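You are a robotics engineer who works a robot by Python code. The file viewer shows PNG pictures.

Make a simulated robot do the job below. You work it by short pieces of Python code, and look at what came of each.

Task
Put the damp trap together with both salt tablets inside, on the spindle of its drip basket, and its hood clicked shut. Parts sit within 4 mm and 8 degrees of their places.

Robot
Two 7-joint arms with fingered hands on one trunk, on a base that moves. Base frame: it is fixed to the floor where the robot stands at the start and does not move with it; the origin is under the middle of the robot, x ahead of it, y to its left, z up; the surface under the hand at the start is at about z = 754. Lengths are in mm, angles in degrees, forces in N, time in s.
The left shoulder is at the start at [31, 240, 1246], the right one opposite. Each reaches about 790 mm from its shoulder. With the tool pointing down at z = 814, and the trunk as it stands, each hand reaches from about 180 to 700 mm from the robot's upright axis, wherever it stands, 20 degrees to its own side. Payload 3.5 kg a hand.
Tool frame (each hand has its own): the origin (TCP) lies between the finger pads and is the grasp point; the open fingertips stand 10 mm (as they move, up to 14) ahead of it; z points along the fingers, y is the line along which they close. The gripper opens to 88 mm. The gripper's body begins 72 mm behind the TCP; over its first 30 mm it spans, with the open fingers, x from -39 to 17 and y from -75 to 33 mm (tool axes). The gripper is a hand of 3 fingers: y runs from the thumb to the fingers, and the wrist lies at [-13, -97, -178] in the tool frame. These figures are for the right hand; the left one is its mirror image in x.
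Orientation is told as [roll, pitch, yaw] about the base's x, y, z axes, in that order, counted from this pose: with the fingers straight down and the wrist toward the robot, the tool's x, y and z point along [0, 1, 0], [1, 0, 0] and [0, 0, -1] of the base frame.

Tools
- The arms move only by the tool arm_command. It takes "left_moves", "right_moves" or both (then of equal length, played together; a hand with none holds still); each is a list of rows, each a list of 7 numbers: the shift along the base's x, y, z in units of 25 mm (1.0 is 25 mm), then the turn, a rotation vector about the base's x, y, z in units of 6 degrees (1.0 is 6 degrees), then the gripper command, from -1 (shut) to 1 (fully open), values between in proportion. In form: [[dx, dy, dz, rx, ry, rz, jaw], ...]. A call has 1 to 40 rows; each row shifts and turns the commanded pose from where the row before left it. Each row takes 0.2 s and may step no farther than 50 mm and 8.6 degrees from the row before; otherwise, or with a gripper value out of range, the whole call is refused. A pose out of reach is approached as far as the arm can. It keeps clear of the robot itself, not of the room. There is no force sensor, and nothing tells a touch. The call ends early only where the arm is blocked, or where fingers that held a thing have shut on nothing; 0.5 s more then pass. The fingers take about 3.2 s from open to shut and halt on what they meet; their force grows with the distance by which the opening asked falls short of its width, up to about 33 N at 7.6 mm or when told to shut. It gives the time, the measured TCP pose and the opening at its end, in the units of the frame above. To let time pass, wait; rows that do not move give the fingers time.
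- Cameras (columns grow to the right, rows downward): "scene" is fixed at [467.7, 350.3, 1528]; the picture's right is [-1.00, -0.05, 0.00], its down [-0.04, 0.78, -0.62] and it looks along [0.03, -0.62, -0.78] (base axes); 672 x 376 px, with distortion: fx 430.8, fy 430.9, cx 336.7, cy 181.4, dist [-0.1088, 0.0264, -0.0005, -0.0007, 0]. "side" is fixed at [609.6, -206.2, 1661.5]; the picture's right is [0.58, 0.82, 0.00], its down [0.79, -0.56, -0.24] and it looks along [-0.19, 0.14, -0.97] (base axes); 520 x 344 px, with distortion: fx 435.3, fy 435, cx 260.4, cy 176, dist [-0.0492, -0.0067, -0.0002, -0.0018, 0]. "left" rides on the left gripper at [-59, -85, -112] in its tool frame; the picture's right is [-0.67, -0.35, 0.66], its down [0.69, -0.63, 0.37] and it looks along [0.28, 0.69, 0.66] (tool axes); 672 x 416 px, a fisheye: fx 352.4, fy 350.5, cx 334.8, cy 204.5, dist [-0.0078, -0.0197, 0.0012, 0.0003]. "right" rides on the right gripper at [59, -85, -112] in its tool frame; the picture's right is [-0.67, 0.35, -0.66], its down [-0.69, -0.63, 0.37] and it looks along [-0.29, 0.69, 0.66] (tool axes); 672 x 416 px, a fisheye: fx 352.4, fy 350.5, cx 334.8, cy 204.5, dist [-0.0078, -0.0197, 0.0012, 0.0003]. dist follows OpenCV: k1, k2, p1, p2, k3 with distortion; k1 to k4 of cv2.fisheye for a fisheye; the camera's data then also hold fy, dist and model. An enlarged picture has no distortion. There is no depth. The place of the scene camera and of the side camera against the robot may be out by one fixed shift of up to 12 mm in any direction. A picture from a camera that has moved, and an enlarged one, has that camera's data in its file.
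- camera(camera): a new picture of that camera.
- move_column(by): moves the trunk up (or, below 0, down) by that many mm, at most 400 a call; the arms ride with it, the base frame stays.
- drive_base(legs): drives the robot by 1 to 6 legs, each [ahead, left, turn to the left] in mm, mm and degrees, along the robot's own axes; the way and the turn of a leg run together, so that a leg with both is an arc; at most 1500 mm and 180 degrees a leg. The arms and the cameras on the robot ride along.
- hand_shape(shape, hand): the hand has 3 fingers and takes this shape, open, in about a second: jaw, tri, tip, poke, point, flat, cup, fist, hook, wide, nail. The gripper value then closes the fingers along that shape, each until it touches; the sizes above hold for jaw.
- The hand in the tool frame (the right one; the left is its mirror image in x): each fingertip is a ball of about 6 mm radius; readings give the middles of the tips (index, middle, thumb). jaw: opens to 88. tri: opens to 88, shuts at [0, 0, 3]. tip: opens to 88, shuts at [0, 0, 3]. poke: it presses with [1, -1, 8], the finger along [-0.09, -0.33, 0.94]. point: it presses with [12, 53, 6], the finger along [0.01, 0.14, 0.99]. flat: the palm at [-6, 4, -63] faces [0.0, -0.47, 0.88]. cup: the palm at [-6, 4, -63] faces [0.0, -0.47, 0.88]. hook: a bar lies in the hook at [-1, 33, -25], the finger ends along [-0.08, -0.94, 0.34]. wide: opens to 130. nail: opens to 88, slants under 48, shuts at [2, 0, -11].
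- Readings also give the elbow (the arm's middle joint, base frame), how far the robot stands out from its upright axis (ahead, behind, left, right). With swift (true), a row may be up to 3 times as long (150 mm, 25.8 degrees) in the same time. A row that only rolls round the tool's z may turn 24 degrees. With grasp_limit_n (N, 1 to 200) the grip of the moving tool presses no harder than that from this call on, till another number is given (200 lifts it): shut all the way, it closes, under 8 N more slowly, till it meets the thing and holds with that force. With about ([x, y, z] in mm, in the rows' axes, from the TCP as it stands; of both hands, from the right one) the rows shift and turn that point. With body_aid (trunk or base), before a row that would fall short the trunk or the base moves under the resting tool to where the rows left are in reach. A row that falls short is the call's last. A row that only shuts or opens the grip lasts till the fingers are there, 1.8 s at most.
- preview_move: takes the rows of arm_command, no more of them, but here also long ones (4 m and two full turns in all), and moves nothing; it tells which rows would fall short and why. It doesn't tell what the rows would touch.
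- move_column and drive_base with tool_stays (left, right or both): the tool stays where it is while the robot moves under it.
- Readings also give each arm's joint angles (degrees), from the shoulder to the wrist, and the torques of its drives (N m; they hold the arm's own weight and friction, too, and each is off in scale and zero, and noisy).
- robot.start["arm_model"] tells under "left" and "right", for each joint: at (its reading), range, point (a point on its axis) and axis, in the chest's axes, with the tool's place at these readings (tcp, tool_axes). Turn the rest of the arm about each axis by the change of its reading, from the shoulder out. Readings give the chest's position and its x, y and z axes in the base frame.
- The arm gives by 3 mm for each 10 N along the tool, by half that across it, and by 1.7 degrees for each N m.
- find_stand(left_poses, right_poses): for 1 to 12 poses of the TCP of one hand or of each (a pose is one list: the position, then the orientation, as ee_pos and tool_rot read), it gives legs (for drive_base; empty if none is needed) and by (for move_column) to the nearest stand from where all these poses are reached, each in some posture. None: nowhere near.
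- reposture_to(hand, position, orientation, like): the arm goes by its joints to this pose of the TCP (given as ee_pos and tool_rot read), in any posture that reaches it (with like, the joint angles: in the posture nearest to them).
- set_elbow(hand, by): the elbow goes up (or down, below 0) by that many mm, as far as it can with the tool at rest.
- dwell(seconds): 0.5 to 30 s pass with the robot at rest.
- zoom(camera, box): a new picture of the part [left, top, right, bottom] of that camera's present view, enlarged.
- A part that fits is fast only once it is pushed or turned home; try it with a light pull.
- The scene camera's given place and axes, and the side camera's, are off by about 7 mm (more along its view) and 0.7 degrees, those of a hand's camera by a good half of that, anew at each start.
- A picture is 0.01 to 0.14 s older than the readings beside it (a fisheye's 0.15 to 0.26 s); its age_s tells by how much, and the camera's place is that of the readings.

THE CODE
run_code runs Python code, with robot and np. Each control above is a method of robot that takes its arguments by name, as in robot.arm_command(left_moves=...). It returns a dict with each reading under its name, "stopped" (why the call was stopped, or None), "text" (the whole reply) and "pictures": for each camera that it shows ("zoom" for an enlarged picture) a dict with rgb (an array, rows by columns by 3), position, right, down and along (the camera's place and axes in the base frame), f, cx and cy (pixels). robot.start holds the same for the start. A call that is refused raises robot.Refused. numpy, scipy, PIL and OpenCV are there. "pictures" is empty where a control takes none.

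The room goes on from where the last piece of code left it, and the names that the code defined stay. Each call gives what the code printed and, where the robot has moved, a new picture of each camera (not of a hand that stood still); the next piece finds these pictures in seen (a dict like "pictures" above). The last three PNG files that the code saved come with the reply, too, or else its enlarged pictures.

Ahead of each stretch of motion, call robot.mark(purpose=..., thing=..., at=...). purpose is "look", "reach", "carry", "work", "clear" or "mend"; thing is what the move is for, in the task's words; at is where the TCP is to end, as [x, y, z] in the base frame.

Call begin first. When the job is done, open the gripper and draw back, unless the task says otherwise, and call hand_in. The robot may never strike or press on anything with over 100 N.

Request:
begin()

```text
The code runs in /workdir/runs/start0.
time_s: 0.0
left_ee_pos: [395.3, 88.6, 994.8]
left_tool_rot: [0.1, 0.1, 0.1]
left_width: 87.6
left_shape: jaw
left_fingertips: [[-4.8, 48.7, 2.6], [9.1, 50.1, 2.6], [0.0, -49.6, 0.4]]
left_joint angles: [17.4, -5.5, -21.8, 128.3, 37.0, -139.5, 71.2]
left_joint torques: [5.19, -2.75, 0.26, 2.88, -0.11, 0.26, -0.02]
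left_elbow: [122.6, 197.1, 964.5]
right_ee_pos: [490.1, -308.4, 994.7]
right_tool_rot: [0.1, 0.0, 0.0]
right_width: 87.6
right_shape: jaw
right_fingertips: [[5.2, 48.5, 1.4], [-9.3, 50.0, 3.0], [0.0, -50.9, 1.4]]
right_joint angles: [22.8, 34.4, -0.8, 112.5, 65.4, -111.5, 55.2]
right_joint torques: [8.39, 6.12, 4.02, 3.01, -0.15, 0.25, 0.05]
right_elbow: [159.8, -402.3, 1027.0]
trunk travel left (down, up): [-322.0, 133.0]
robot x, y, heading: [0.4, -2.2, 0.1]
stands out: [554.0, 230.0, 302.0, 473.0]
chest position: [-12.6, -1.5, 1247.1]
chest axes: [[0.9987, 0.0, -0.0501], [0.0, 1.0, 0.001], [0.0501, -0.001, 0.9987]]
at 0 s; pictures: scene, right, left, side
```

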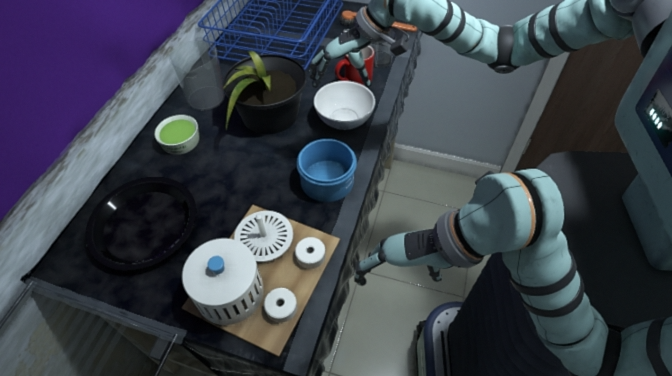

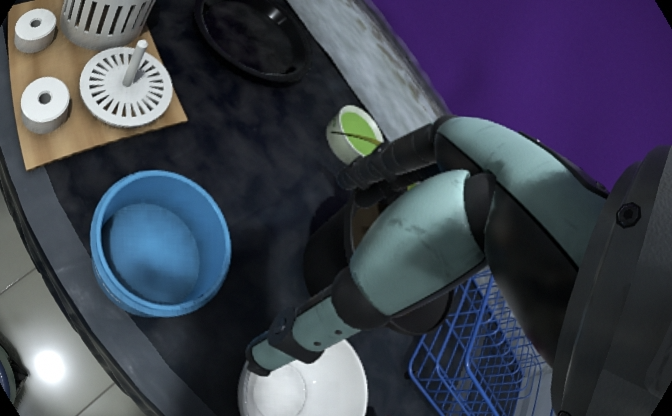

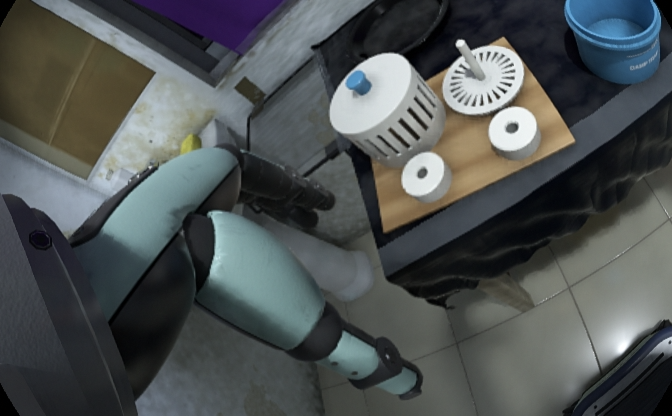

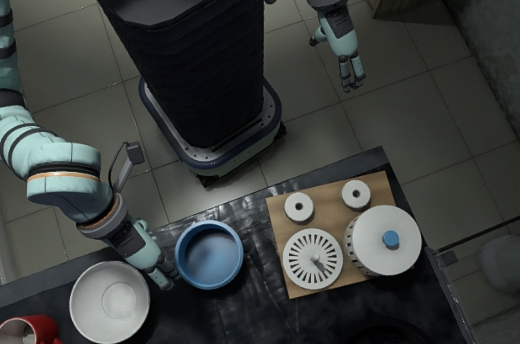

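```python
import json
print(robot.start.keys())
print(robot.start['text'])
print(robot.start['arm_model'])
for k,v in robot.start['pictures'].items():
    print(k,{a:(b if a!='rgb' else b.shape) for a,b in v.items()})
r=robot.zoom(camera='scene',box=[170,190,350,360]); z1=r['pictures']['zoom']; print(r['text'])
r=robot.zoom(camera='scene',box=[275,120,375,220]); z2=r['pictures']['zoom']
r=robot.zoom(camera='side',box=[260,160,430,310]); z3=r['pictures']['zoom']
print({a:(b if a!='rgb' else b.shape) for a,b in z1.items()})
```

```text
dict_keys(['stopped', 'text', 'time_s', 'left_ee_pos', 'left_tool_rot', 'left_width', 'left_shape', 'left_fingertips', 'left_joint angles', 'left_joint torques', 'left_elbow', 'right_ee_pos', 'right_tool_rot', 'right_width', 'right_shape', 'right_fingertips', 'right_joint angles', 'right_joint torques', 'right_elbow', 'trunk travel left (down, up)', 'robot x, y, heading', 'stands out', 'chest position', 'chest axes', 'pictures', 'arm_model'])
time_s: 0.0
left_ee_pos: [395.3, 88.6, 994.8]
left_tool_rot: [0.1, 0.1, 0.1]
left_width: 87.6
left_shape: jaw
left_fingertips: [[-4.8, 48.7, 2.6], [9.1, 50.1, 2.6], [0.0, -49.6, 0.4]]
left_joint angles: [17.4, -5.5, -21.8, 128.3, 37.0, -139.5, 71.2]
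left_joint torques: [5.19, -2.75, 0.26, 2.88, -0.11, 0.26, -0.02]
left_elbow: [122.6, 197.1, 964.5]
right_ee_pos: [490.1, -308.4, 994.7]
right_tool_rot: [0.1, 0.0, 0.0]
right_width: 87.6
right_shape: jaw
right_fingertips: [[5.2, 48.5, 1.4], [-9.3, 50.0, 3.0], [0.0, -50.9, 1.4]]
right_joint angles: [22.8, 34.4, -0.8, 112.5, 65.4, -111.5, 55.2]
right_joint torques: [8.39, 6.12, 4.02, 3.01, -0.15, 0.25, 0.05]
right_elbow: [159.8, -402.3, 1027.0]
trunk travel left (down, up): [-322.0, 133.0]
robot x, y, heading: [0.4, -2.2, 0.1]
stands out: [554.0, 230.0, 302.0, 473.0]
chest position: [-12.6, -1.5, 1247.1]
chest axes: [[0.9987, 0.0, -0.0501], [0.0, 1.0, 0.001], [0.0501, -0.001, 0.9987]]
{'left': {'at': [17.44, -5.49, -21.83, 128.33, 37.01, -139.49, 71.16], 'range': [[-66.0, 170.0], [-23.0, 147.0], [-147.0, 147.0], [2.0, 144.0], [-164.0, 164.0], [-164.0, 164.0], [-172.0, 172.0]], 'point': [[37.7, 174.2, 0.9], [43.7, 241.4, 1.8], [68.8, 231.5, -84.4], [151.8, 195.5, -277.0], [217.8, 158.8, -217.9], [312.7, 103.4, -57.5], [348.0, 103.3, -99.7]], 'axis': [[0.0005, -0.9556, -0.2946], [0.9535, -0.0883, 0.2881], [-0.2782, 0.1092, 0.9543], [-0.462, -0.8863, -0.0333], [-0.4881, 0.2854, -0.8248], [-0.9496, -0.2799, -0.1413], [-0.6411, 0.0006, 0.7674]], 'slides': [False, False, False, False, False, False, False], 'tcp': [418.4, 90.5, -230.3], 'tool_axes': [[-0.0002, 1.0, -0.0009], [0.9987, 0.0002, 0.0502], [0.0502, -0.0009, -0.9987]]}, 'right': {'at': [22.82, 34.4, -0.76, 112.47, 65.41, -111.47, 55.19], 'range': [[-66.0, 170.0], [-23.0, 147.0], [-147.0, 147.0], [2.0, 144.0], [-164.0, 164.0], [-164.0, 164.0], [-172.0, 172.0]], 'point': [[37.7, -171.8, 1.3], [45.4, -238.7, 2.9], [79.0, -287.8, -65.1], [184.0, -398.8, -213.2], [269.1, -382.2, -172.1], [407.2, -319.2, -50.7], [442.5, -319.3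, -92.9]], 'axis': [[-0.0006, -0.955, 0.2965], [-0.9211, -0.1149, -0.3721], [0.3718, -0.5436, -0.7525], [-0.1035, -0.8298, 0.5484], [0.7104, 0.3242, 0.6247], [0.8661, -0.4945, 0.0724], [0.6411, -0.0009, -0.7675]], 'slides': [False, False, False, False, False, False, False], 'tcp': [512.9, -306.7, -223.4], 'tool_axes': [[0.0003, 1.0, -0.0009], [0.9988, -0.0003, 0.0501], [0.0501, -0.0009, -0.9987]]}}
scene {'position': array([ 467.7,  350.3, 1528. ]), 'right': array([-0.9987, -0.0516,  0.    ]), 'down': array([-0.0404,  0.7827, -0.6211]), 'along': array([ 0.0321, -0.6203, -0.7837]), 'f': 430.8, 'cx': 336.7, 'cy': 181.4, 'fy': 430.9, 'dist': array([-0.1088,  0.0264, -0.0005, -0.0007,  0.    ]), 'model': 'radial', 'age_s': 0.09, 'rgb': (376, 672, 3)}
right {'position': array([ 404.3, -251.4, 1107.6]), 'right': array([ 0.35  , -0.6702,  0.6544]), 'down': array([-0.6303, -0.6854, -0.3647]), 'along': array([ 0.693 , -0.2848, -0.6622]), 'f': 352.4, 'cx': 334.8, 'cy': 204.5, 'fy': 350.5, 'dist': array([-0.0078, -0.0197,  0.0012,  0.0003]), 'model': 'fisheye', 'age_s': 0.22, 'rgb': (416, 672, 3)}
left {'position': array([ 308.4,   28.6, 1106. ]), 'right': array([-0.3492, -0.6687, -0.6564]), 'down': array([-0.63  ,  0.6861, -0.3637]), 'along': array([ 0.6936,  0.2865, -0.661 ]), 'f': 352.4, 'cx': 334.8, 'cy': 204.5, 'fy': 350.5, 'dist': array([-0.0078, -0.0197,  0.0012,  0.0003]), 'model': 'fisheye', 'age_s': 0.179, 'rgb': (416, 672, 3)}
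side {'position': array([ 609.6, -206.2, 1661.5]), 'right': array([0.5789, 0.8154, 0.    ]), 'down': array([ 0.792 , -0.5623, -0.2377]), 'along': array([-0.1938,  0.1376, -0.9713]), 'f': 435.3, 'cx': 260.4, 'cy': 176.0, 'fy': 435.0, 'dist': array([-0.0492, -0.0067, -0.0002, -0.0018,  0.    ]), 'model': 'radial', 'age_s': 0.089, 'rgb': (344, 520, 3)}
2.14 times; it has an f, cx and cy of its own
{'position': array([ 467.7,  350.3, 1528. ]), 'right': array([-0.9987, -0.0516,  0.    ]), 'down': array([-0.0404,  0.7827, -0.6211]), 'along': array([ 0.0321, -0.6203, -0.7837]), 'f': 922.2, 'cx': 506.0, 'cy': -18.4, 'age_s': 0.09, 'rgb': (378, 672, 3)}
at 0 s; pictures: 002_zoom.png, 003_zoom.png, 004_zoom.png
```

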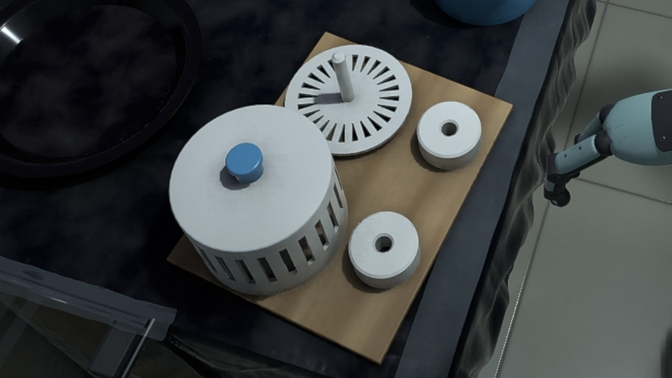

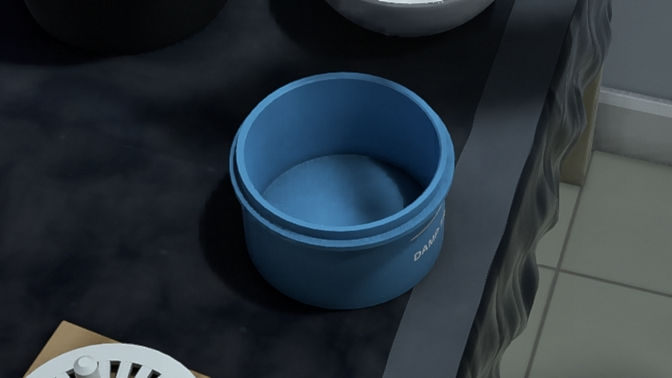

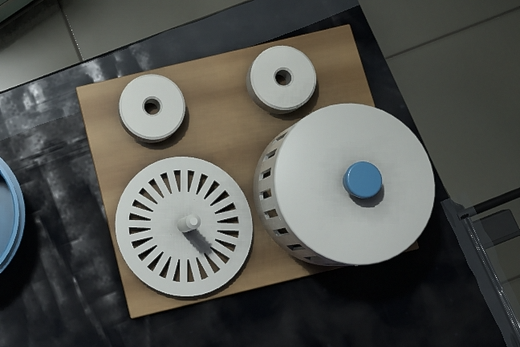

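```python
from PIL import Image
import cv2
Z={}
def zz(name,cam,box):
    r=robot.zoom(camera=cam,box=box); Z[name]=r['pictures']['zoom']; return Z[name]
def mosaic(names,fn,cols=2):
    ims=[Z[n]['rgb'] if isinstance(n,str) else n for n in names]
    h=max(i.shape[0] for i in ims); w=max(i.shape[1] for i in ims)
    rows=(len(ims)+cols-1)//cols
    M=np.zeros((rows*h,cols*w,3),np.uint8)
    for k,i in enumerate(ims):
        M[(k//cols)*h:(k//cols)*h+i.shape[0],(k%cols)*w:(k%cols)*w+i.shape[1]]=i
    Image.fromarray(M).save(fn)
zz('r_tub','right',[70,160,250,330])
zz('r_bas','right',[70,30,180,135])
zz('r_hood','right',[0,0,170,100])
zz('r_tab','right',[0,60,110,140])
mosaic(['r_tub','r_bas','r_hood','r_tab'],'a.png')
zz('l_tub','left',[550,0,672,90])
zz('l_bas','left',[430,30,540,125])
zz('l_hood','left',[320,40,460,175])
zz('l_tab','left',[390,100,550,210])
mosaic(['l_tub','l_bas','l_hood','l_tab'],'b.png')
zz('s_tub','side',[165,215,255,295])
zz('s_bas','side',[275,222,355,295])
zz('c_bas','scene',[225,202,305,268])
zz('c_hood','scene',[175,230,275,330])
mosaic(['s_tub','s_bas','c_bas','c_hood'],'c.png')
```

```text
at 0 s; pictures: a.png, b.png, c.png
```

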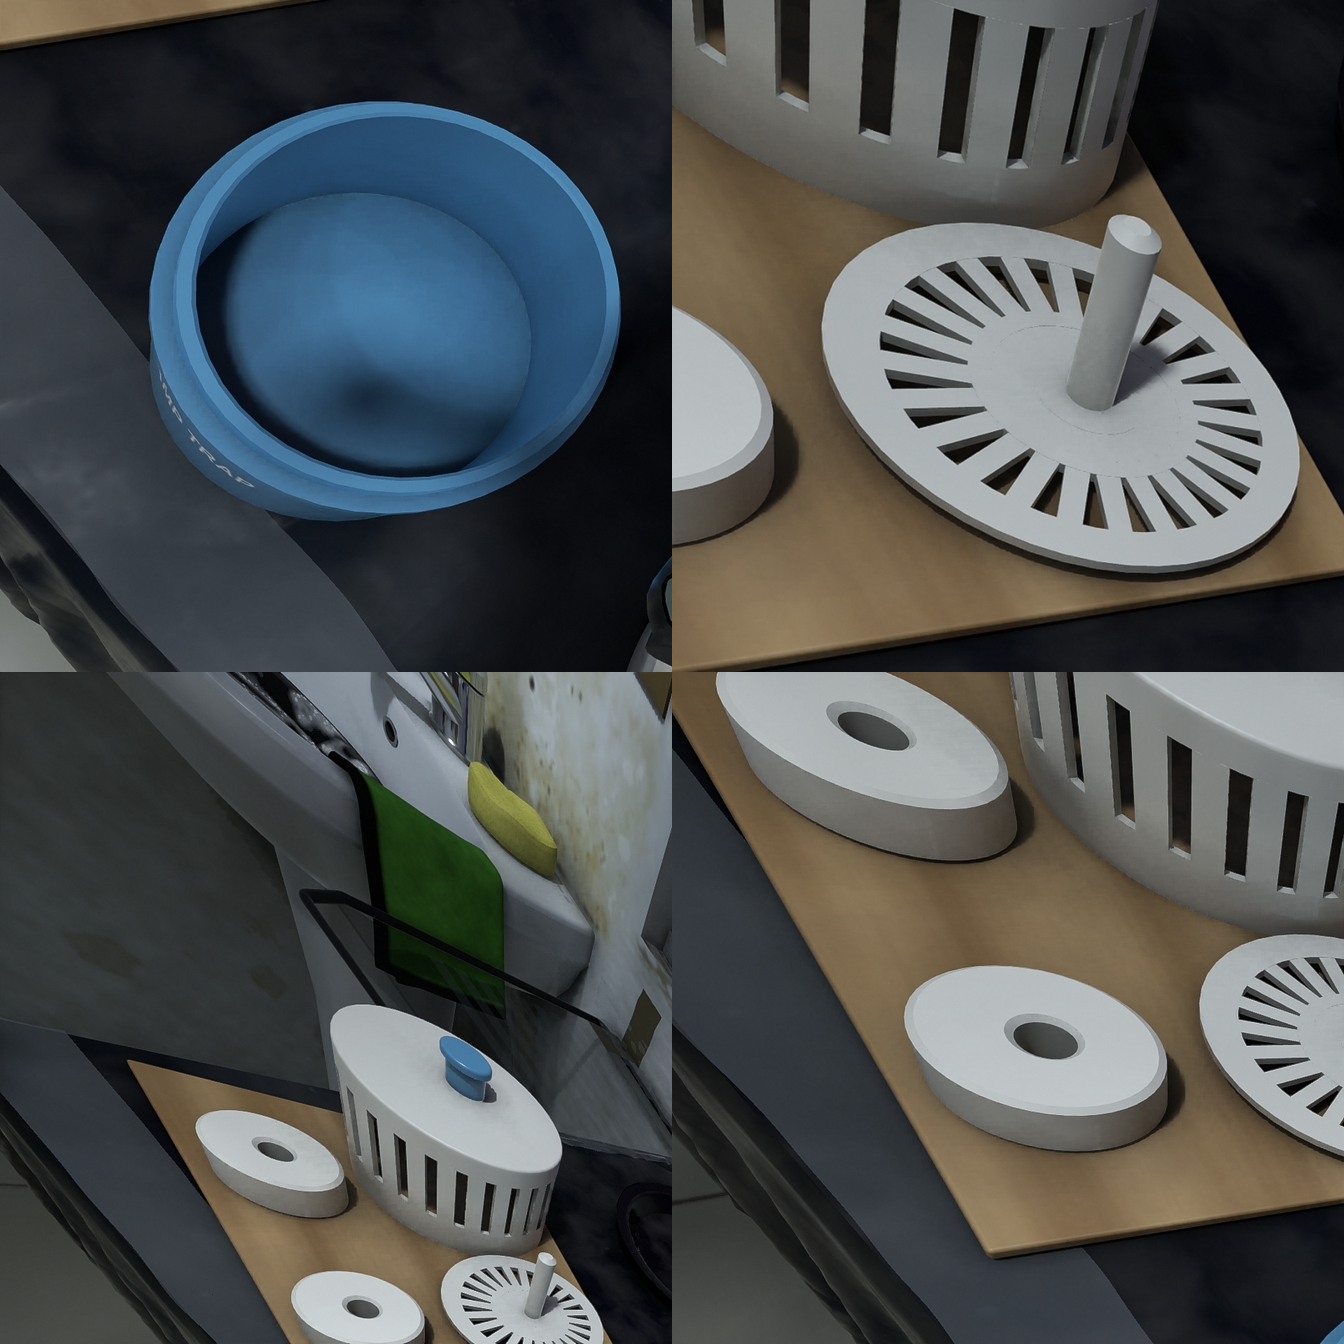

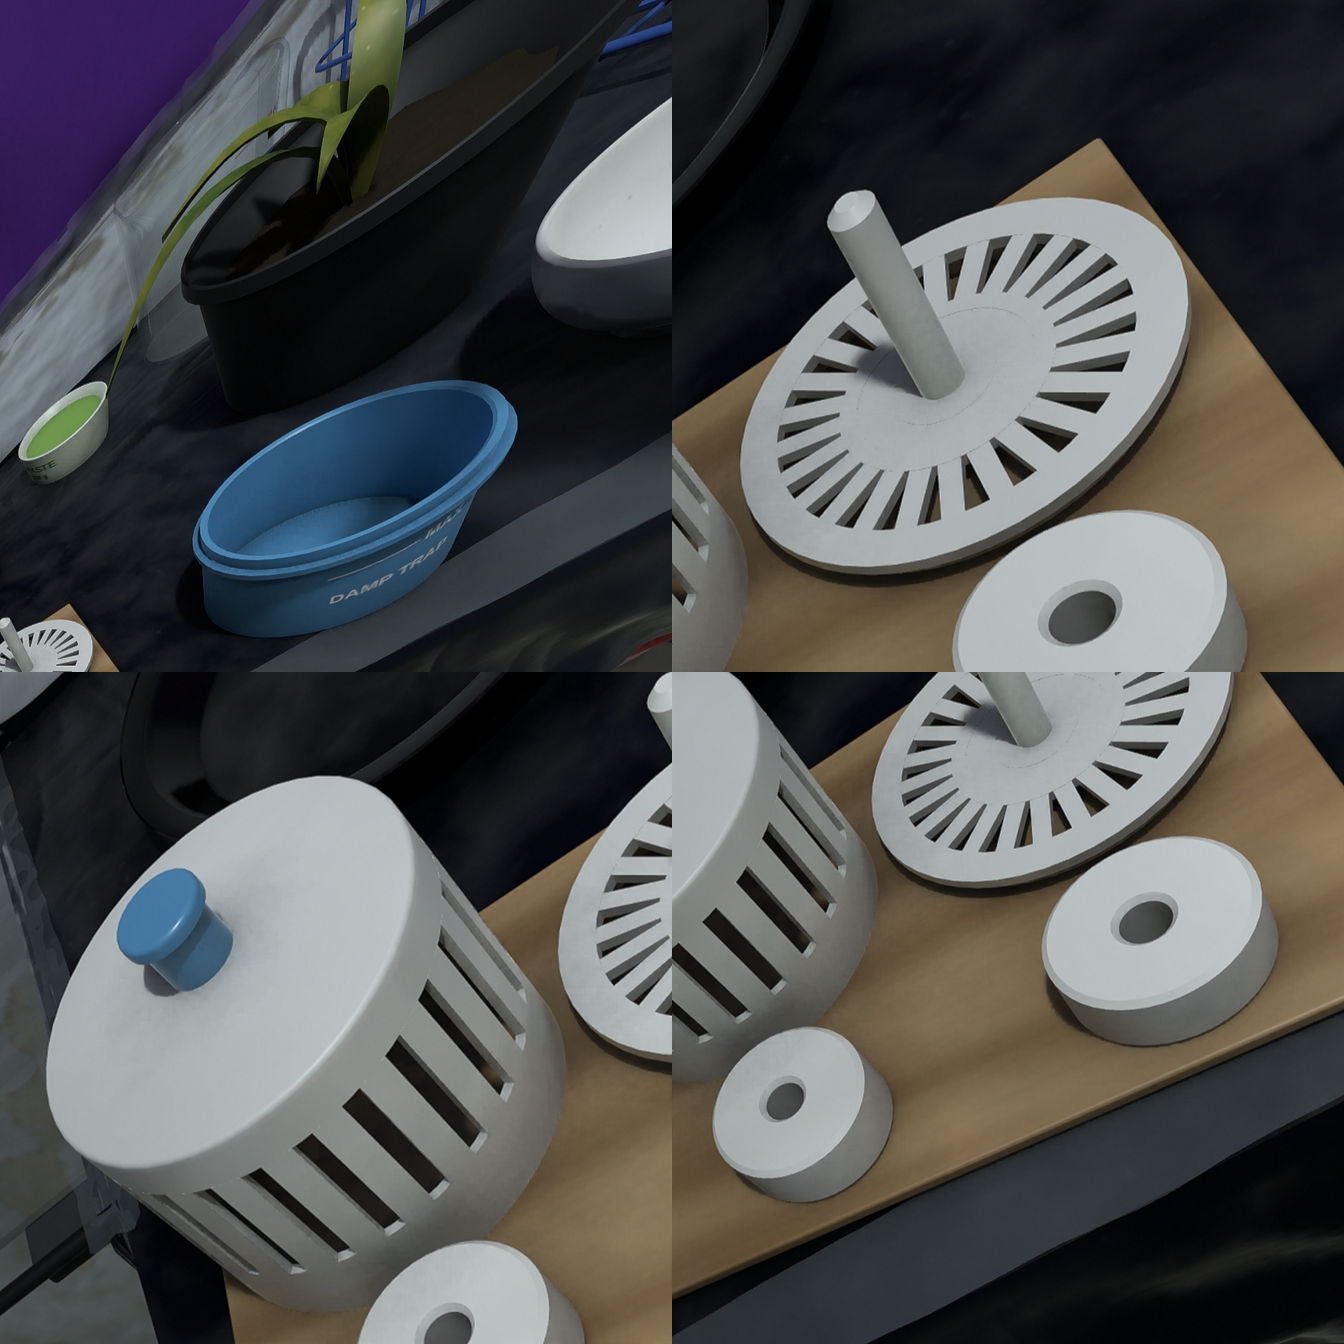

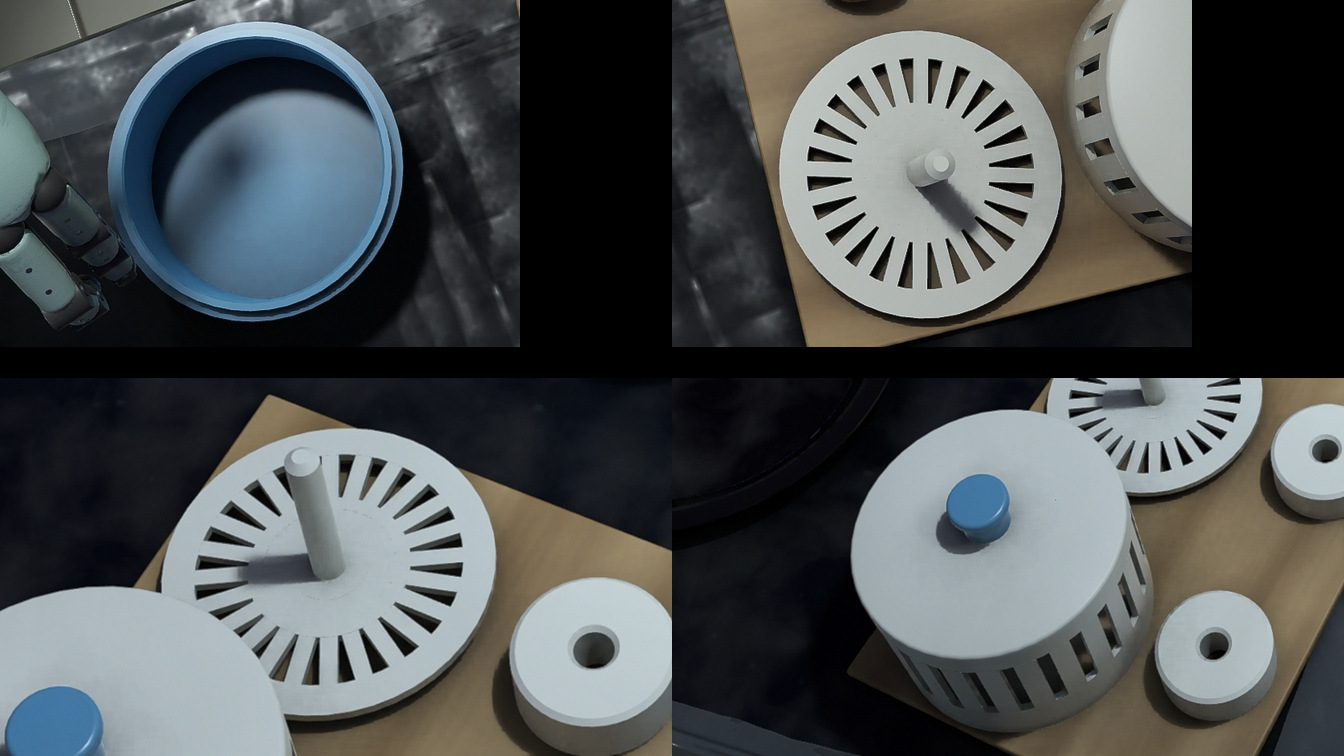

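```python
from scipy.optimize import least_squares
from scipy.spatial.transform import Rotation as Rot
def Rm(c): return np.array([c['right'],c['down'],c['along']],float)
def ray(c,uv):
    d=np.array([(uv[0]-c['cx'])/c['f'],(uv[1]-c['cy'])/c.get('fy',c['f']),1.0])
    d=Rm(c).T@d; return np.array(c['position'],float),d/np.linalg.norm(d)
def proj(c,P):
    P=np.atleast_2d(P); q=(P-c['position'])@Rm(c).T
    return np.stack([c['cx']+c['f']*q[:,0]/q[:,2],c['cy']+c.get('fy',c['f'])*q[:,1]/q[:,2]],1)
def tri(obs):
    A=np.zeros((3,3));b=np.zeros(3);rs=[]
    for c,uv in obs:
        c=Z[c] if isinstance(c,str) else c
        o,d=ray(c,uv);M=np.eye(3)-np.outer(d,d);A+=M;b+=M@o;rs.append((o,M))
    p=np.linalg.solve(A,b)
    return p.round(1),[round(np.linalg.norm(M@(p-o)),1) for o,M in rs]
def onz(c,uv,z):
    c=Z[c] if isinstance(c,str) else c
    o,d=ray(c,uv);return o+d*(z-o[2])/d[2]
Z['c_all']=z1;Z['c_tub']=z2;Z['s_all']=z3
for k in Z: print(k,Z[k]['f'],Z[k]['cx'],Z[k]['cy'],Z[k]['along'],Z[k]['position'],Z[k]['rgb'].shape)
F={'sp_top':[('r_bas',(462,234)),('l_bas',(178,209)),('s_bas',(266,162)),('c_bas',(302,80))],
'tabA':[('r_tab',(372,365)),('l_tab',(472,246)),('s_all',(151.5,106)),('c_bas',(594,272))],
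'tabB':[('r_tab',(200,54)),('l_tab',(111,427)),('s_all',(283,76)),('c_hood',(543,266))],
'knob':[('r_hood',(466,384)),('l_hood',(160,243)),('s_all',(364,179)),('c_hood',(306,123))],
'bc1':[('l_bas',(427,139)),('s_all',(131,318)),('c_bas',(269,17))],
'bc2':[('r_tab',(318,581)),('s_all',(77,87)),('c_all',(512,105))],
'bc3':[('r_hood',(128,389)),('s_all',(349,24)),('c_all',(380,361))]}
for k,o in F.items():
    print(k,tri(o),tri(o[:2]),tri(o[-2:]))
```

```text
r_tub 871.9 886.9 195.0 [ 0.693  -0.2848 -0.6622] [ 404.3 -251.4 1107.6] (672, 672, 3)
r_bas 1092.3 1194.5 849.5 [ 0.693  -0.2848 -0.6622] [ 404.3 -251.4 1107.6] (672, 672, 3)
r_hood 371.3 796.1 796.1 [ 0.693  -0.2848 -0.6622] [ 404.3 -251.4 1107.6] (672, 672, 3)
r_tab 731.6 1227.2 682.1 [ 0.693  -0.2848 -0.6622] [ 404.3 -251.4 1107.6] (672, 672, 3)
l_tub 384.3 -152.3 824.0 [ 0.6936  0.2865 -0.661 ] [ 308.4   28.6 1106. ] (672, 672, 3)
l_bas 1454.7 -410.9 971.1 [ 0.6936  0.2865 -0.661 ] [ 308.4   28.6 1106. ] (672, 672, 3)
l_hood 1489.2 67.8 797.6 [ 0.6936  0.2865 -0.661 ] [ 308.4   28.6 1106. ] (672, 672, 3)
l_tab 1166.9 -184.7 534.2 [ 0.6936  0.2865 -0.661 ] [ 308.4   28.6 1106. ] (672, 672, 3)
s_tub 1868.7 477.0 -167.7 [-0.1938  0.1376 -0.9713] [ 609.6 -206.2 1661.5] (347, 520, 3)
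s_bas 2041.7 2.0 -216.0 [-0.1938  0.1376 -0.9713] [ 609.6 -206.2 1661.5] (347, 520, 3)
c_bas 2428.6 743.5 -116.1 [ 0.0321 -0.6203 -0.7837] [ 467.7  350.3 1528. ] (378, 672, 3)
c_hood 1562.9 749.7 -177.0 [ 0.0321 -0.6203 -0.7837] [ 467.7  350.3 1528. ] (378, 672, 3)
c_all 922.2 506.0 -18.4 [ 0.0321 -0.6203 -0.7837] [ 467.7  350.3 1528. ] (378, 672, 3)
c_tub 1620.6 380.1 231.8 [ 0.0321 -0.6203 -0.7837] [ 467.7  350.3 1528. ] (378, 672, 3)
s_all 991.4 64.2 36.7 [-0.1938  0.1376 -0.9713] [ 609.6 -206.2 1661.5] (347, 520, 3)
sp_top (array([634.4, -95. , 845.7]), [np.float64(6.2), np.float64(9.1), np.float64(2.6), np.float64(5.5)]) (array([633. , -94.5, 844.8]), [np.float64(7.6), np.float64(7.6)]) (array([634.9, -94.5, 852. ]), [np.float64(3.4), np.float64(3.4)])
tabA (array([535.6, -57.6, 793.3]), [np.float64(6.3), np.float64(8.5), np.float64(3.0), np.float64(4.7)]) (array([535.2, -57.4, 791.6]), [np.float64(7.4), np.float64(7.4)]) (array([536.4, -56.9, 798.9]), [np.float64(3.3), np.float64(3.3)])
tabB (array([580.9,  52.3, 793.5]), [np.float64(6.5), np.float64(9.1), np.float64(3.3), np.float64(3.9)]) (array([580.4,  51.9, 792.1]), [np.float64(7.8), np.float64(7.8)]) (array([581.3,  53.3, 801.5]), [np.float64(2.1), np.float64(2.1)])
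knob (array([684. ,  26.8, 882.6]), [np.float64(6.7), np.float64(9.8), np.float64(2.2), np.float64(3.8)]) (array([680.4,  25.4, 883.2]), [np.float64(8.1), np.float64(8.1)]) (array([684.1,  27.6, 888.8]), [np.float64(1.6), np.float64(1.6)])
bc1 (array([ 673.2, -179.9,  756.8]), [np.float64(4.5), np.float64(3.6), np.float64(7.2)]) (array([ 670. , -178.3,  754.3]), [np.float64(1.1), np.float64(1.1)]) (array([ 673. , -176.9,  769.2]), [np.float64(3.5), np.float64(3.5)])
bc2 (array([482.7, -99.3, 774.8]), [np.float64(2.9), np.float64(4.9), np.float64(2.8)]) (array([ 481.1, -101.8,  782.2]), [np.float64(3.3), np.float64(3.3)]) (array([481.7, -97.8, 776.9]), [np.float64(3.6), np.float64(3.6)])
bc3 (array([577.6, 139.1, 773.8]), [np.float64(2.8), np.float64(3.2), np.float64(0.4)]) (array([577.4, 139.5, 773.4]), [np.float64(3.0), np.float64(3.0)]) (array([576.3, 139.9, 778.2]), [np.float64(1.1), np.float64(1.1)])
at 0 s; pictures: none, as the robot has not moved
```

```python
zz('r_th','right',[225,310,315,400])
zz('r_fi','right',[315,135,405,225])
zz('l_th','left',[357,330,447,416])
zz('l_fi','left',[267,160,357,250])
zz('s_L','side',[295,15,385,100])
zz('s_R','side',[125,245,195,300])
zz('c_L','scene',[345,235,457,298])
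zz('c_R','scene',[295,30,407,93])
R0=np.array([[0,1,0],[1,0,0],[0,0,-1]],float).T
def toolR(rpy): return Rot.from_euler('xyz',rpy,degrees=True).as_matrix()@R0
def tips(st,h):
    return np.array(st[h+'_ee_pos'])+np.array(st[h+'_fingertips'])@toolR(st[h+'_tool_rot']).T
st=robot.start
def draw(n,P,rad=6):
    c=Z[n];im=c['rgb'].copy()
    for p,uv in zip(P,proj(c,P)):
        d=(p-c['position'])@c['along']
        cv2.circle(im,tuple(int(round(x)) for x in uv),int(rad*c['f']/d),(255,0,0),1)
    return im
def gam(im,g=0.6): return (255*(im/255.)**g).astype(np.uint8)
mosaic([gam(draw(n,tips(st,h))) for n,h in [('r_th','right'),('r_fi','right'),('l_th','left'),('l_fi','left')]],'a.png')
mosaic([gam(draw(n,tips(st,h))) for n,h in [('s_L','left'),('s_R','right'),('c_L','left'),('c_R','right')]],'b.png')
r=robot.camera(camera='right');print(r['text'],r.keys(),r['pictures']['right']['position'])
```

```text
taken dict_keys(['stopped', 'text', 'taken', 'pictures']) [ 404.3 -251.4 1107.6]
at 0 s; pictures: a.png, b.png
```

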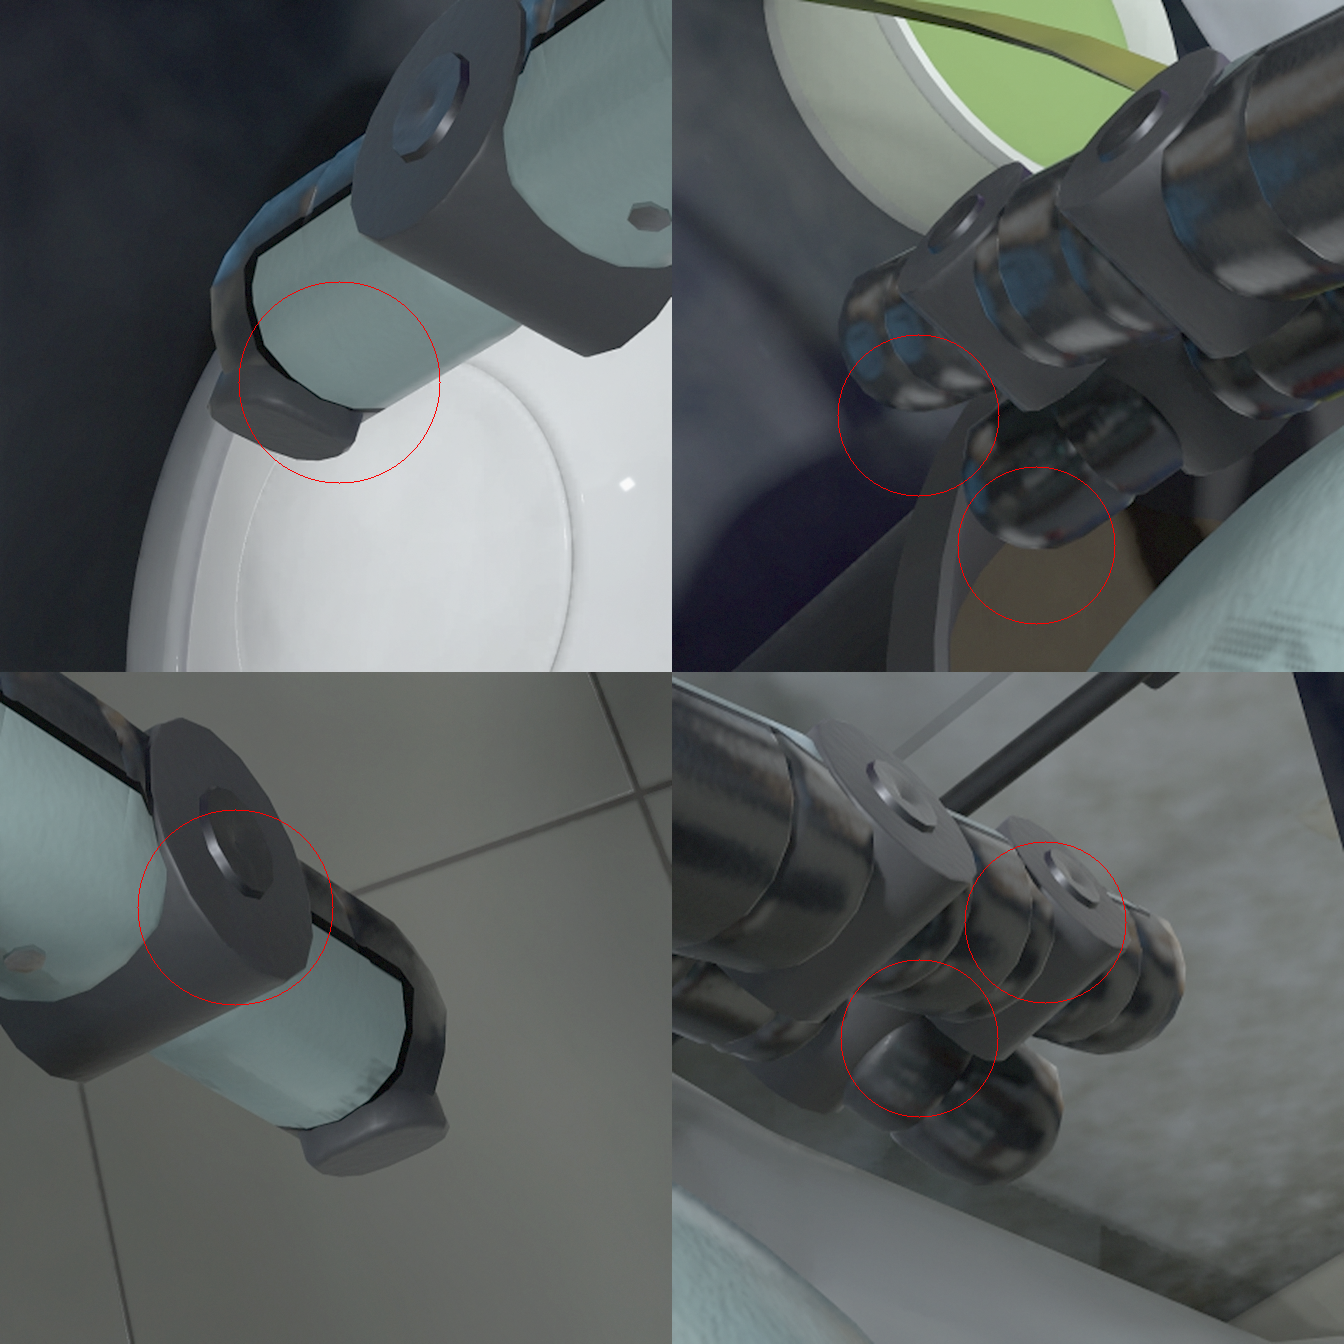

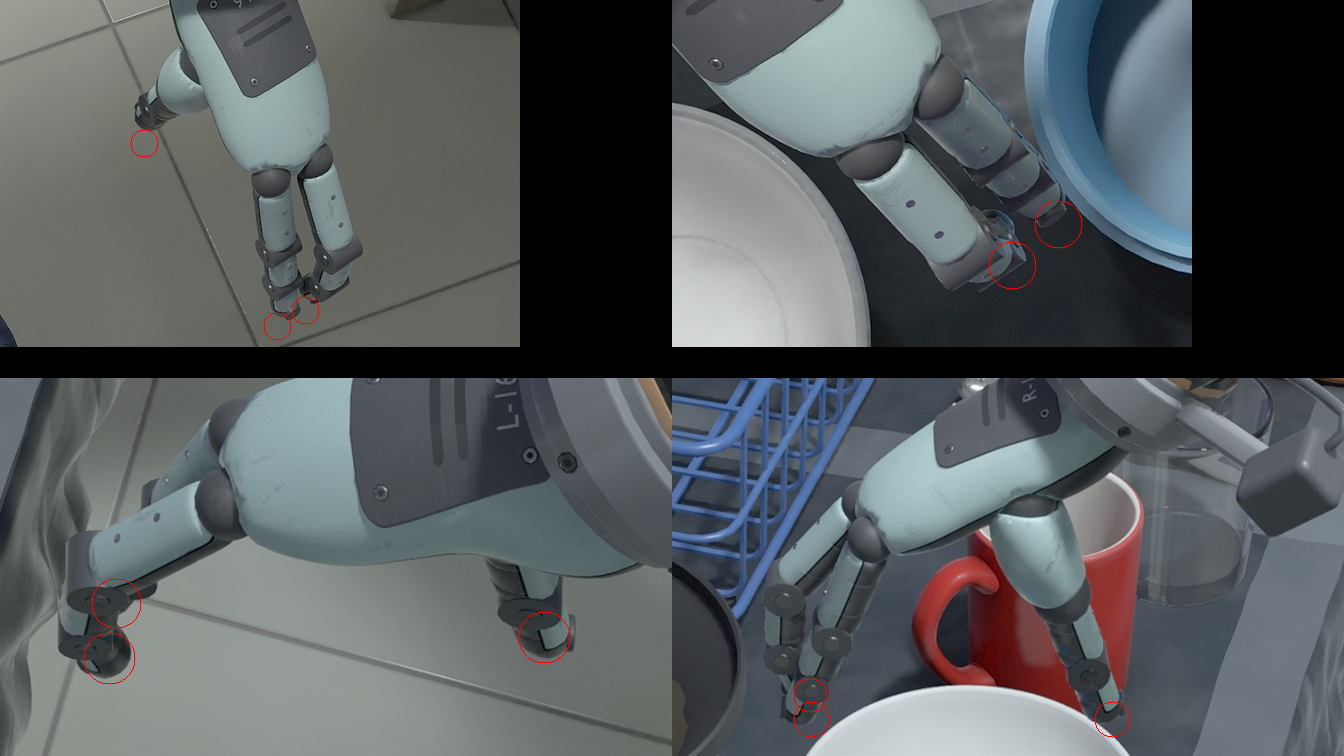

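```python
CAM={'r':'right','l':'left','s':'side','c':'scene'}
def corr(c,p):
    # p: shift (camera axes, mm), rotation (camera axes, deg)
    R=Rm(c); U,_,Vt=np.linalg.svd(R); R=U@Vt
    d=dict(c); d['position']=np.array(c['position'],float)+R.T@p[:3]
    R2=Rot.from_rotvec(np.radians(p[3:6])).as_matrix().T@R
    d['right'],d['down'],d['along']=R2
    return d
TIP={'right':np.array([[5,48.7,2],[-9.2,50,2.8],[0,-50.2,.9]])}
TIP['left']=TIP['right']*[-1,1,1]
TW={h:np.array(st[h+'_ee_pos'])+TIP[h]@toolR(st[h+'_tool_rot']).T for h in TIP}
known=[('r_th',(312,298),TW['right'][2],.7),('r_fi',(246,332),TW['right'][0],.5),('r_fi',(369,471),TW['right'][1],.5),
('l_th',(349,353),TW['left'][2],.7),('l_fi',(435,302),TW['left'][0],.5),('l_fi',(313,435),TW['left'][1],.5),
('c_L',(104,273),TW['left'][1],1),('c_L',(541,254),TW['left'][2],1),('s_L',(148,117),TW['left'][2],1),('s_L',(286,303),TW['left'][0],1.5),('s_R',(371,200),TW['right'][0],1.5),
('c_R',(429,323),TW['right'][2],1.5),('c_R',(134,327),TW['right'][0],1.5)]
F['sp_base']=[('r_bas',(420,393)),('l_bas',(268,379)),('s_bas',(249,174)),('c_bas',(327,188))]
keys=list(F)
cams='rlsc'
def unpack(x): return {c:x[6*i:6*i+6] for i,c in enumerate(cams)},{k:x[24+3*i:27+3*i] for i,k in enumerate(keys)}
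def perr(c,uv,P):
    d=(P-c['position'])@c['along']
    return (proj(c,P)[0]-uv)*d/c['f']
def res(x):
    C,P=unpack(x);r=[]
    for c in cams:
        s=[4,4,5,.4,.4,.4] if c in 'rl' else [8,8,12,.7,.7,.7]
        r+=list(C[c]/s)
    for k in keys:
        for n,uv in F[k]: r+=list(perr(corr(Z[n],C[n[0]]),uv,P[k])/.7)
    for n,uv,p,s in known: r+=list(perr(corr(Z[n],C[n[0]]),uv,p)/s)
    return np.array(r)
x0=np.concatenate([np.zeros(24)]+[tri(F[k])[0] for k in keys])
s=least_squares(res,x0,loss='soft_l1');C,P=unpack(s.x)
np.set_printoptions(suppress=True,precision=2,linewidth=160)
print(C);print(P);print(res(s.x))
print(np.sqrt(np.diag(np.linalg.inv(s.jac.T@s.jac))))
```

```text
{'r': array([ 1.48,  4.46,  3.75, -0.45, -0.44, -0.29]), 'l': array([-5.06, -3.72,  3.19,  0.29, -0.03,  0.  ]), 's': array([ 3.37,  1.75, 10.97, -0.49, -0.19, -0.52]), 'c': array([ 2.08, -1.93,  3.49, -0.39, -0.01,  0.19])}
{'sp_top': array([637.42, -96.71, 841.5 ]), 'tabA': array([538.86, -59.46, 787.4 ]), 'tabB': array([583.8 ,  50.8 , 788.48]), 'knob': array([686.  ,  25.35, 879.71]), 'bc1': array([ 676.33, -179.15,  758.48]), 'bc2': array([ 483.61, -101.93,  760.52]), 'bc3': array([578.32, 138.  , 762.15]), 'sp_base': array([639.  , -96.29, 773.22])}
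[ 0.37  1.11  0.75 -1.11 -1.1  -0.73 -1.26 -0.93  0.64  0.72 -0.09  0.    0.42  0.22  0.91 -0.71 -0.27 -0.75  0.26 -0.24  0.29 -0.56 -0.01  0.27 -0.04 -0.06
  0.12 -0.57  0.44  0.45  0.75  0.61  0.17  0.29  0.19  0.36  1.15 -0.45 -0.06 -0.8  -0.45  0.06  0.38  0.12  0.31  0.36 -0.36 -0.34 -0.09  0.36 -1.63 -0.11
 -0.55 -0.    0.01  0.15  0.07  0.01  0.02 -0.06 -0.09 -0.02 -0.12 -0.61 -0.62  0.66  0.29  0.31  0.22 -0.34 -0.87 -0.11 -0.22  0.36  0.11  0.37 -0.05  0.2
  0.35 -0.48 -0.21 -0.48  0.9   0.4  -0.27  0.45 -0.05 -0.9  -0.62 -0.45  0.4   0.73  0.03 -0.47 -0.04  0.2   0.28 -0.58  0.62 -0.37 -0.69  0.08 -0.51 -0.12
  0.46  0.38 -0.88  0.26]
[0.93 1.12 1.33 0.33 0.27 0.19 0.91 1.12 1.32 0.29 0.26 0.21 4.21 4.55 2.23 0.34 0.31 0.17 3.21 3.41 2.55 0.27 0.25 0.22 1.23 0.84 1.73 1.18 0.93 1.91 1.31
 1.   2.12 1.3  0.97 1.82 1.73 1.31 2.69 1.24 1.03 2.26 1.46 1.35 2.62 1.47 0.97 2.21]
at 0 s; pictures: none, as the robot has not moved
```

```python
from scipy.ndimage import map_coordinates,gaussian_filter
def cc(n): return corr(Z[n],C[n[0]])
def circ(p,n=120,a0=0,a1=360):
    t=np.radians(np.linspace(a0,a1,n,endpoint=False))
    return np.stack([p[0]+p[3]*np.cos(t),p[1]+p[3]*np.sin(t),np.full(n,p[2])],1)
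def cres(c,uv,p):
    # distance (mm, across the line of sight) of image points from a level circle
    uv=np.asarray(uv,float)
    d=np.c_[(uv[:,0]-c['cx'])/c['f'],(uv[:,1]-c['cy'])/c['f'],np.ones(len(uv))]@Rm(c)
    d/=np.linalg.norm(d,axis=1)[:,None]
    q=c['position']+d*((p[2]-c['position'][2])/d[:,2])[:,None]
    v=q[:,:2]-p[:2];rr=np.linalg.norm(v,axis=1);nn=np.c_[v/rr[:,None],np.zeros(len(v))]
    t=np.c_[-nn[:,1],nn[:,0],nn[:,2]];m=np.cross(t,d);m/=np.linalg.norm(m,axis=1)[:,None]
    return (rr-p[3])*np.abs((m*nn).sum(1))
def fitc(obs,p0):
    s=least_squares(lambda p:np.concatenate([cres(cc(n),uv,p) for n,uv in obs]),p0,loss='soft_l1',f_scale=.3)
    return s.x,np.sqrt(np.mean(s.fun**2))
O={}
O['tub_in']=[('r_tub',[(196,290),(222,196),(300,131),(385,116),(480,130),(570,190),(605,300),(570,395),(480,460),(375,478),(270,445),(210,370)]),
('s_tub',[(125,170),(256,37),(384,165),(255,299),(163,77),(347,260)]),('c_tub',[(243,155),(342,79),(441,148),(340,226)]),('l_tub',[(208,527),(262,555),(440,388),(494,421),(320,423),(400,515)])]
O['tub_out']=[('r_tub',[(177,290),(375,101),(619,295),(375,491)]),('s_tub',[(391,170),(256,307)]),('c_tub',[(236,155),(342,72),(448,148),(340,233)])]
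O['tub_fl']=[('s_tub',[(108,172),(255,22),(403,172),(255,321)]),('c_tub',[(229,165),(455,160),(340,247)]),('r_tub',[(149,310),(185,198)])]
O['tub_bot']=[('r_tub',[(335,520),(250,505),(190,460)]),('c_tub',[(340,309),(280,291),(410,288)]),('l_tub',[(260,637),(340,624),(410,589)])]
O['tub_floor']=[('r_tub',[(355,193),(531,335),(470,233),(260,218)]),('s_tub',[(152,185),(275,56)]),('c_tub',[(342,154),(280,175)])]
O['disc']=[('r_bas',[(151,330),(300,223),(627,450),(480,565),(250,478),(560,320)]),('l_bas',[(69,455),(390,197),(517,300),(200,564),(420,461),(150,309)]),('s_bas',[(107,172),(248,31),(390,175),(250,318)]),('c_bas',[(162,195),(340,51),(496,180),(325,337)])]
O['tabA']=[('r_tab',[(233,345),(330,294),(495,390),(400,444)]),('l_tab',[(371,270),(505,165),(592,235),(455,334)]),('c_bas',[(510,275),(595,200),(595,352)])]
O['tabA_hole']=[('r_tab',[(342,366),(368,350),(405,372),(378,387)]),('l_bas',[(377,622),(415,591),(444,612),(405,644)]),('c_bas',[(574,272),(595,254),(615,272),(594,291)])]
O['tabA_bot']=[('r_tab',[(415,480),(330,465),(480,455)]),('l_tab',[(480,374),(560,346),(605,280),(420,360)])]
O['hood_top']=[('l_hood',[(47,400),(330,104),(190,163),(150,497),(414,205),(320,390)]),('s_all',[(274,183),(355,104),(436,185),(355,266)]),('c_hood',[(179,175),(340,31),(455,140),(300,281)])]
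O['hood_bot']=[('l_hood',[(565,385),(530,495),(320,638),(270,625)]),('r_bas',[(100,172),(200,208),(420,207)]),('c_hood',[(340,354),(430,318),(478,245),(260,330)])]
O['knob']=[('l_hood',[(117,265),(182,197),(206,225),(143,294)]),('c_hood',[(274,128),(308,96),(337,122),(305,155)]),('s_all',[(346,179),(364,161),(382,180),(364,198)])]
init={'tub':[515,-235,820,55],'dis':[639,-96,773,60],'tab':[539,-59,787,25],'hoo':[686,25,830,65],'kno':[686,25,878,14]}
G={}
for k,o in O.items():
    G[k],e=fitc(o,init[k[:3]]);print(k,G[k],round(e,2))
```

```text
tub_in [ 518.34 -257.17  827.05   56.23] 0.83
tub_out [ 518.71 -257.3   828.27   60.21] 0.69
tub_fl [ 518.73 -258.04  819.62   64.65] 0.17
tub_bot [ 518.78 -257.83  753.92   59.82] 0.31
tub_floor [ 518.64 -257.89  757.79   56.23] 0.39
disc [638.32 -96.19 773.31  59.44] 0.82
tabA [539.03 -59.51 785.27  29.02] 0.49
tabA_hole [538.89 -59.46 785.76   7.15] 0.16
tabA_bot [538.81 -59.08 762.47  28.64] 0.26
hood_top [686.88  25.14 852.54  64.09] 0.47
hood_bot [687.23  25.65 762.64  64.61] 0.95
knob [686.47  25.62 878.1   14.51] 0.65
at 0 s; pictures: none, as the robot has not moved
```

```python
zz('l_knob','left',[335,58,385,108])
zz('r_rim','right',[85,250,150,315])
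zz('l_sp','left',[445,35,500,90])
zz('l_edge','left',[440,85,500,125])
mosaic(['l_knob','r_rim','l_sp','l_edge'],'a.png')
def fs(**k):
    r=robot.find_stand(**k);print(r['text'])
for yaw in (0,20,40):
    fs(right_poses=[[638,-96,825,0,0,yaw],[519,-258,885,0,0,yaw],[539,-59,775,0,0,yaw],[584,51,775,0,0,yaw],[687,25,865,0,0,yaw],[519,-258,1030,0,0,yaw]])
for yaw in (0,-20,-40):
    fs(left_poses=[[638,-96,825,0,0,yaw],[519,-258,885,0,0,yaw],[539,-59,775,0,0,yaw],[584,51,775,0,0,yaw],[687,25,865,0,0,yaw],[519,-258,1030,0,0,yaw]])
zz('s_base','side',[120,60,400,250])
mosaic([gam(Z['s_base']['rgb'])],'b.png',1)
```

```text
legs: [[75.0, 75.0, 0.0]]
by: -200.0
legs: [[75.0, 75.0, 0.0]]
by: -200.0
legs: [[150.0, 0.0, 0.0]]
by: -100.0
legs: [[150.0, -150.0, 0.0]]
by: 0.0
legs: [[150.0, -150.0, 0.0]]
by: 0.0
legs: [[150.0, -75.0, 0.0]]
by: -100.0
at 0 s; pictures: scene, side, a.png, b.png
```

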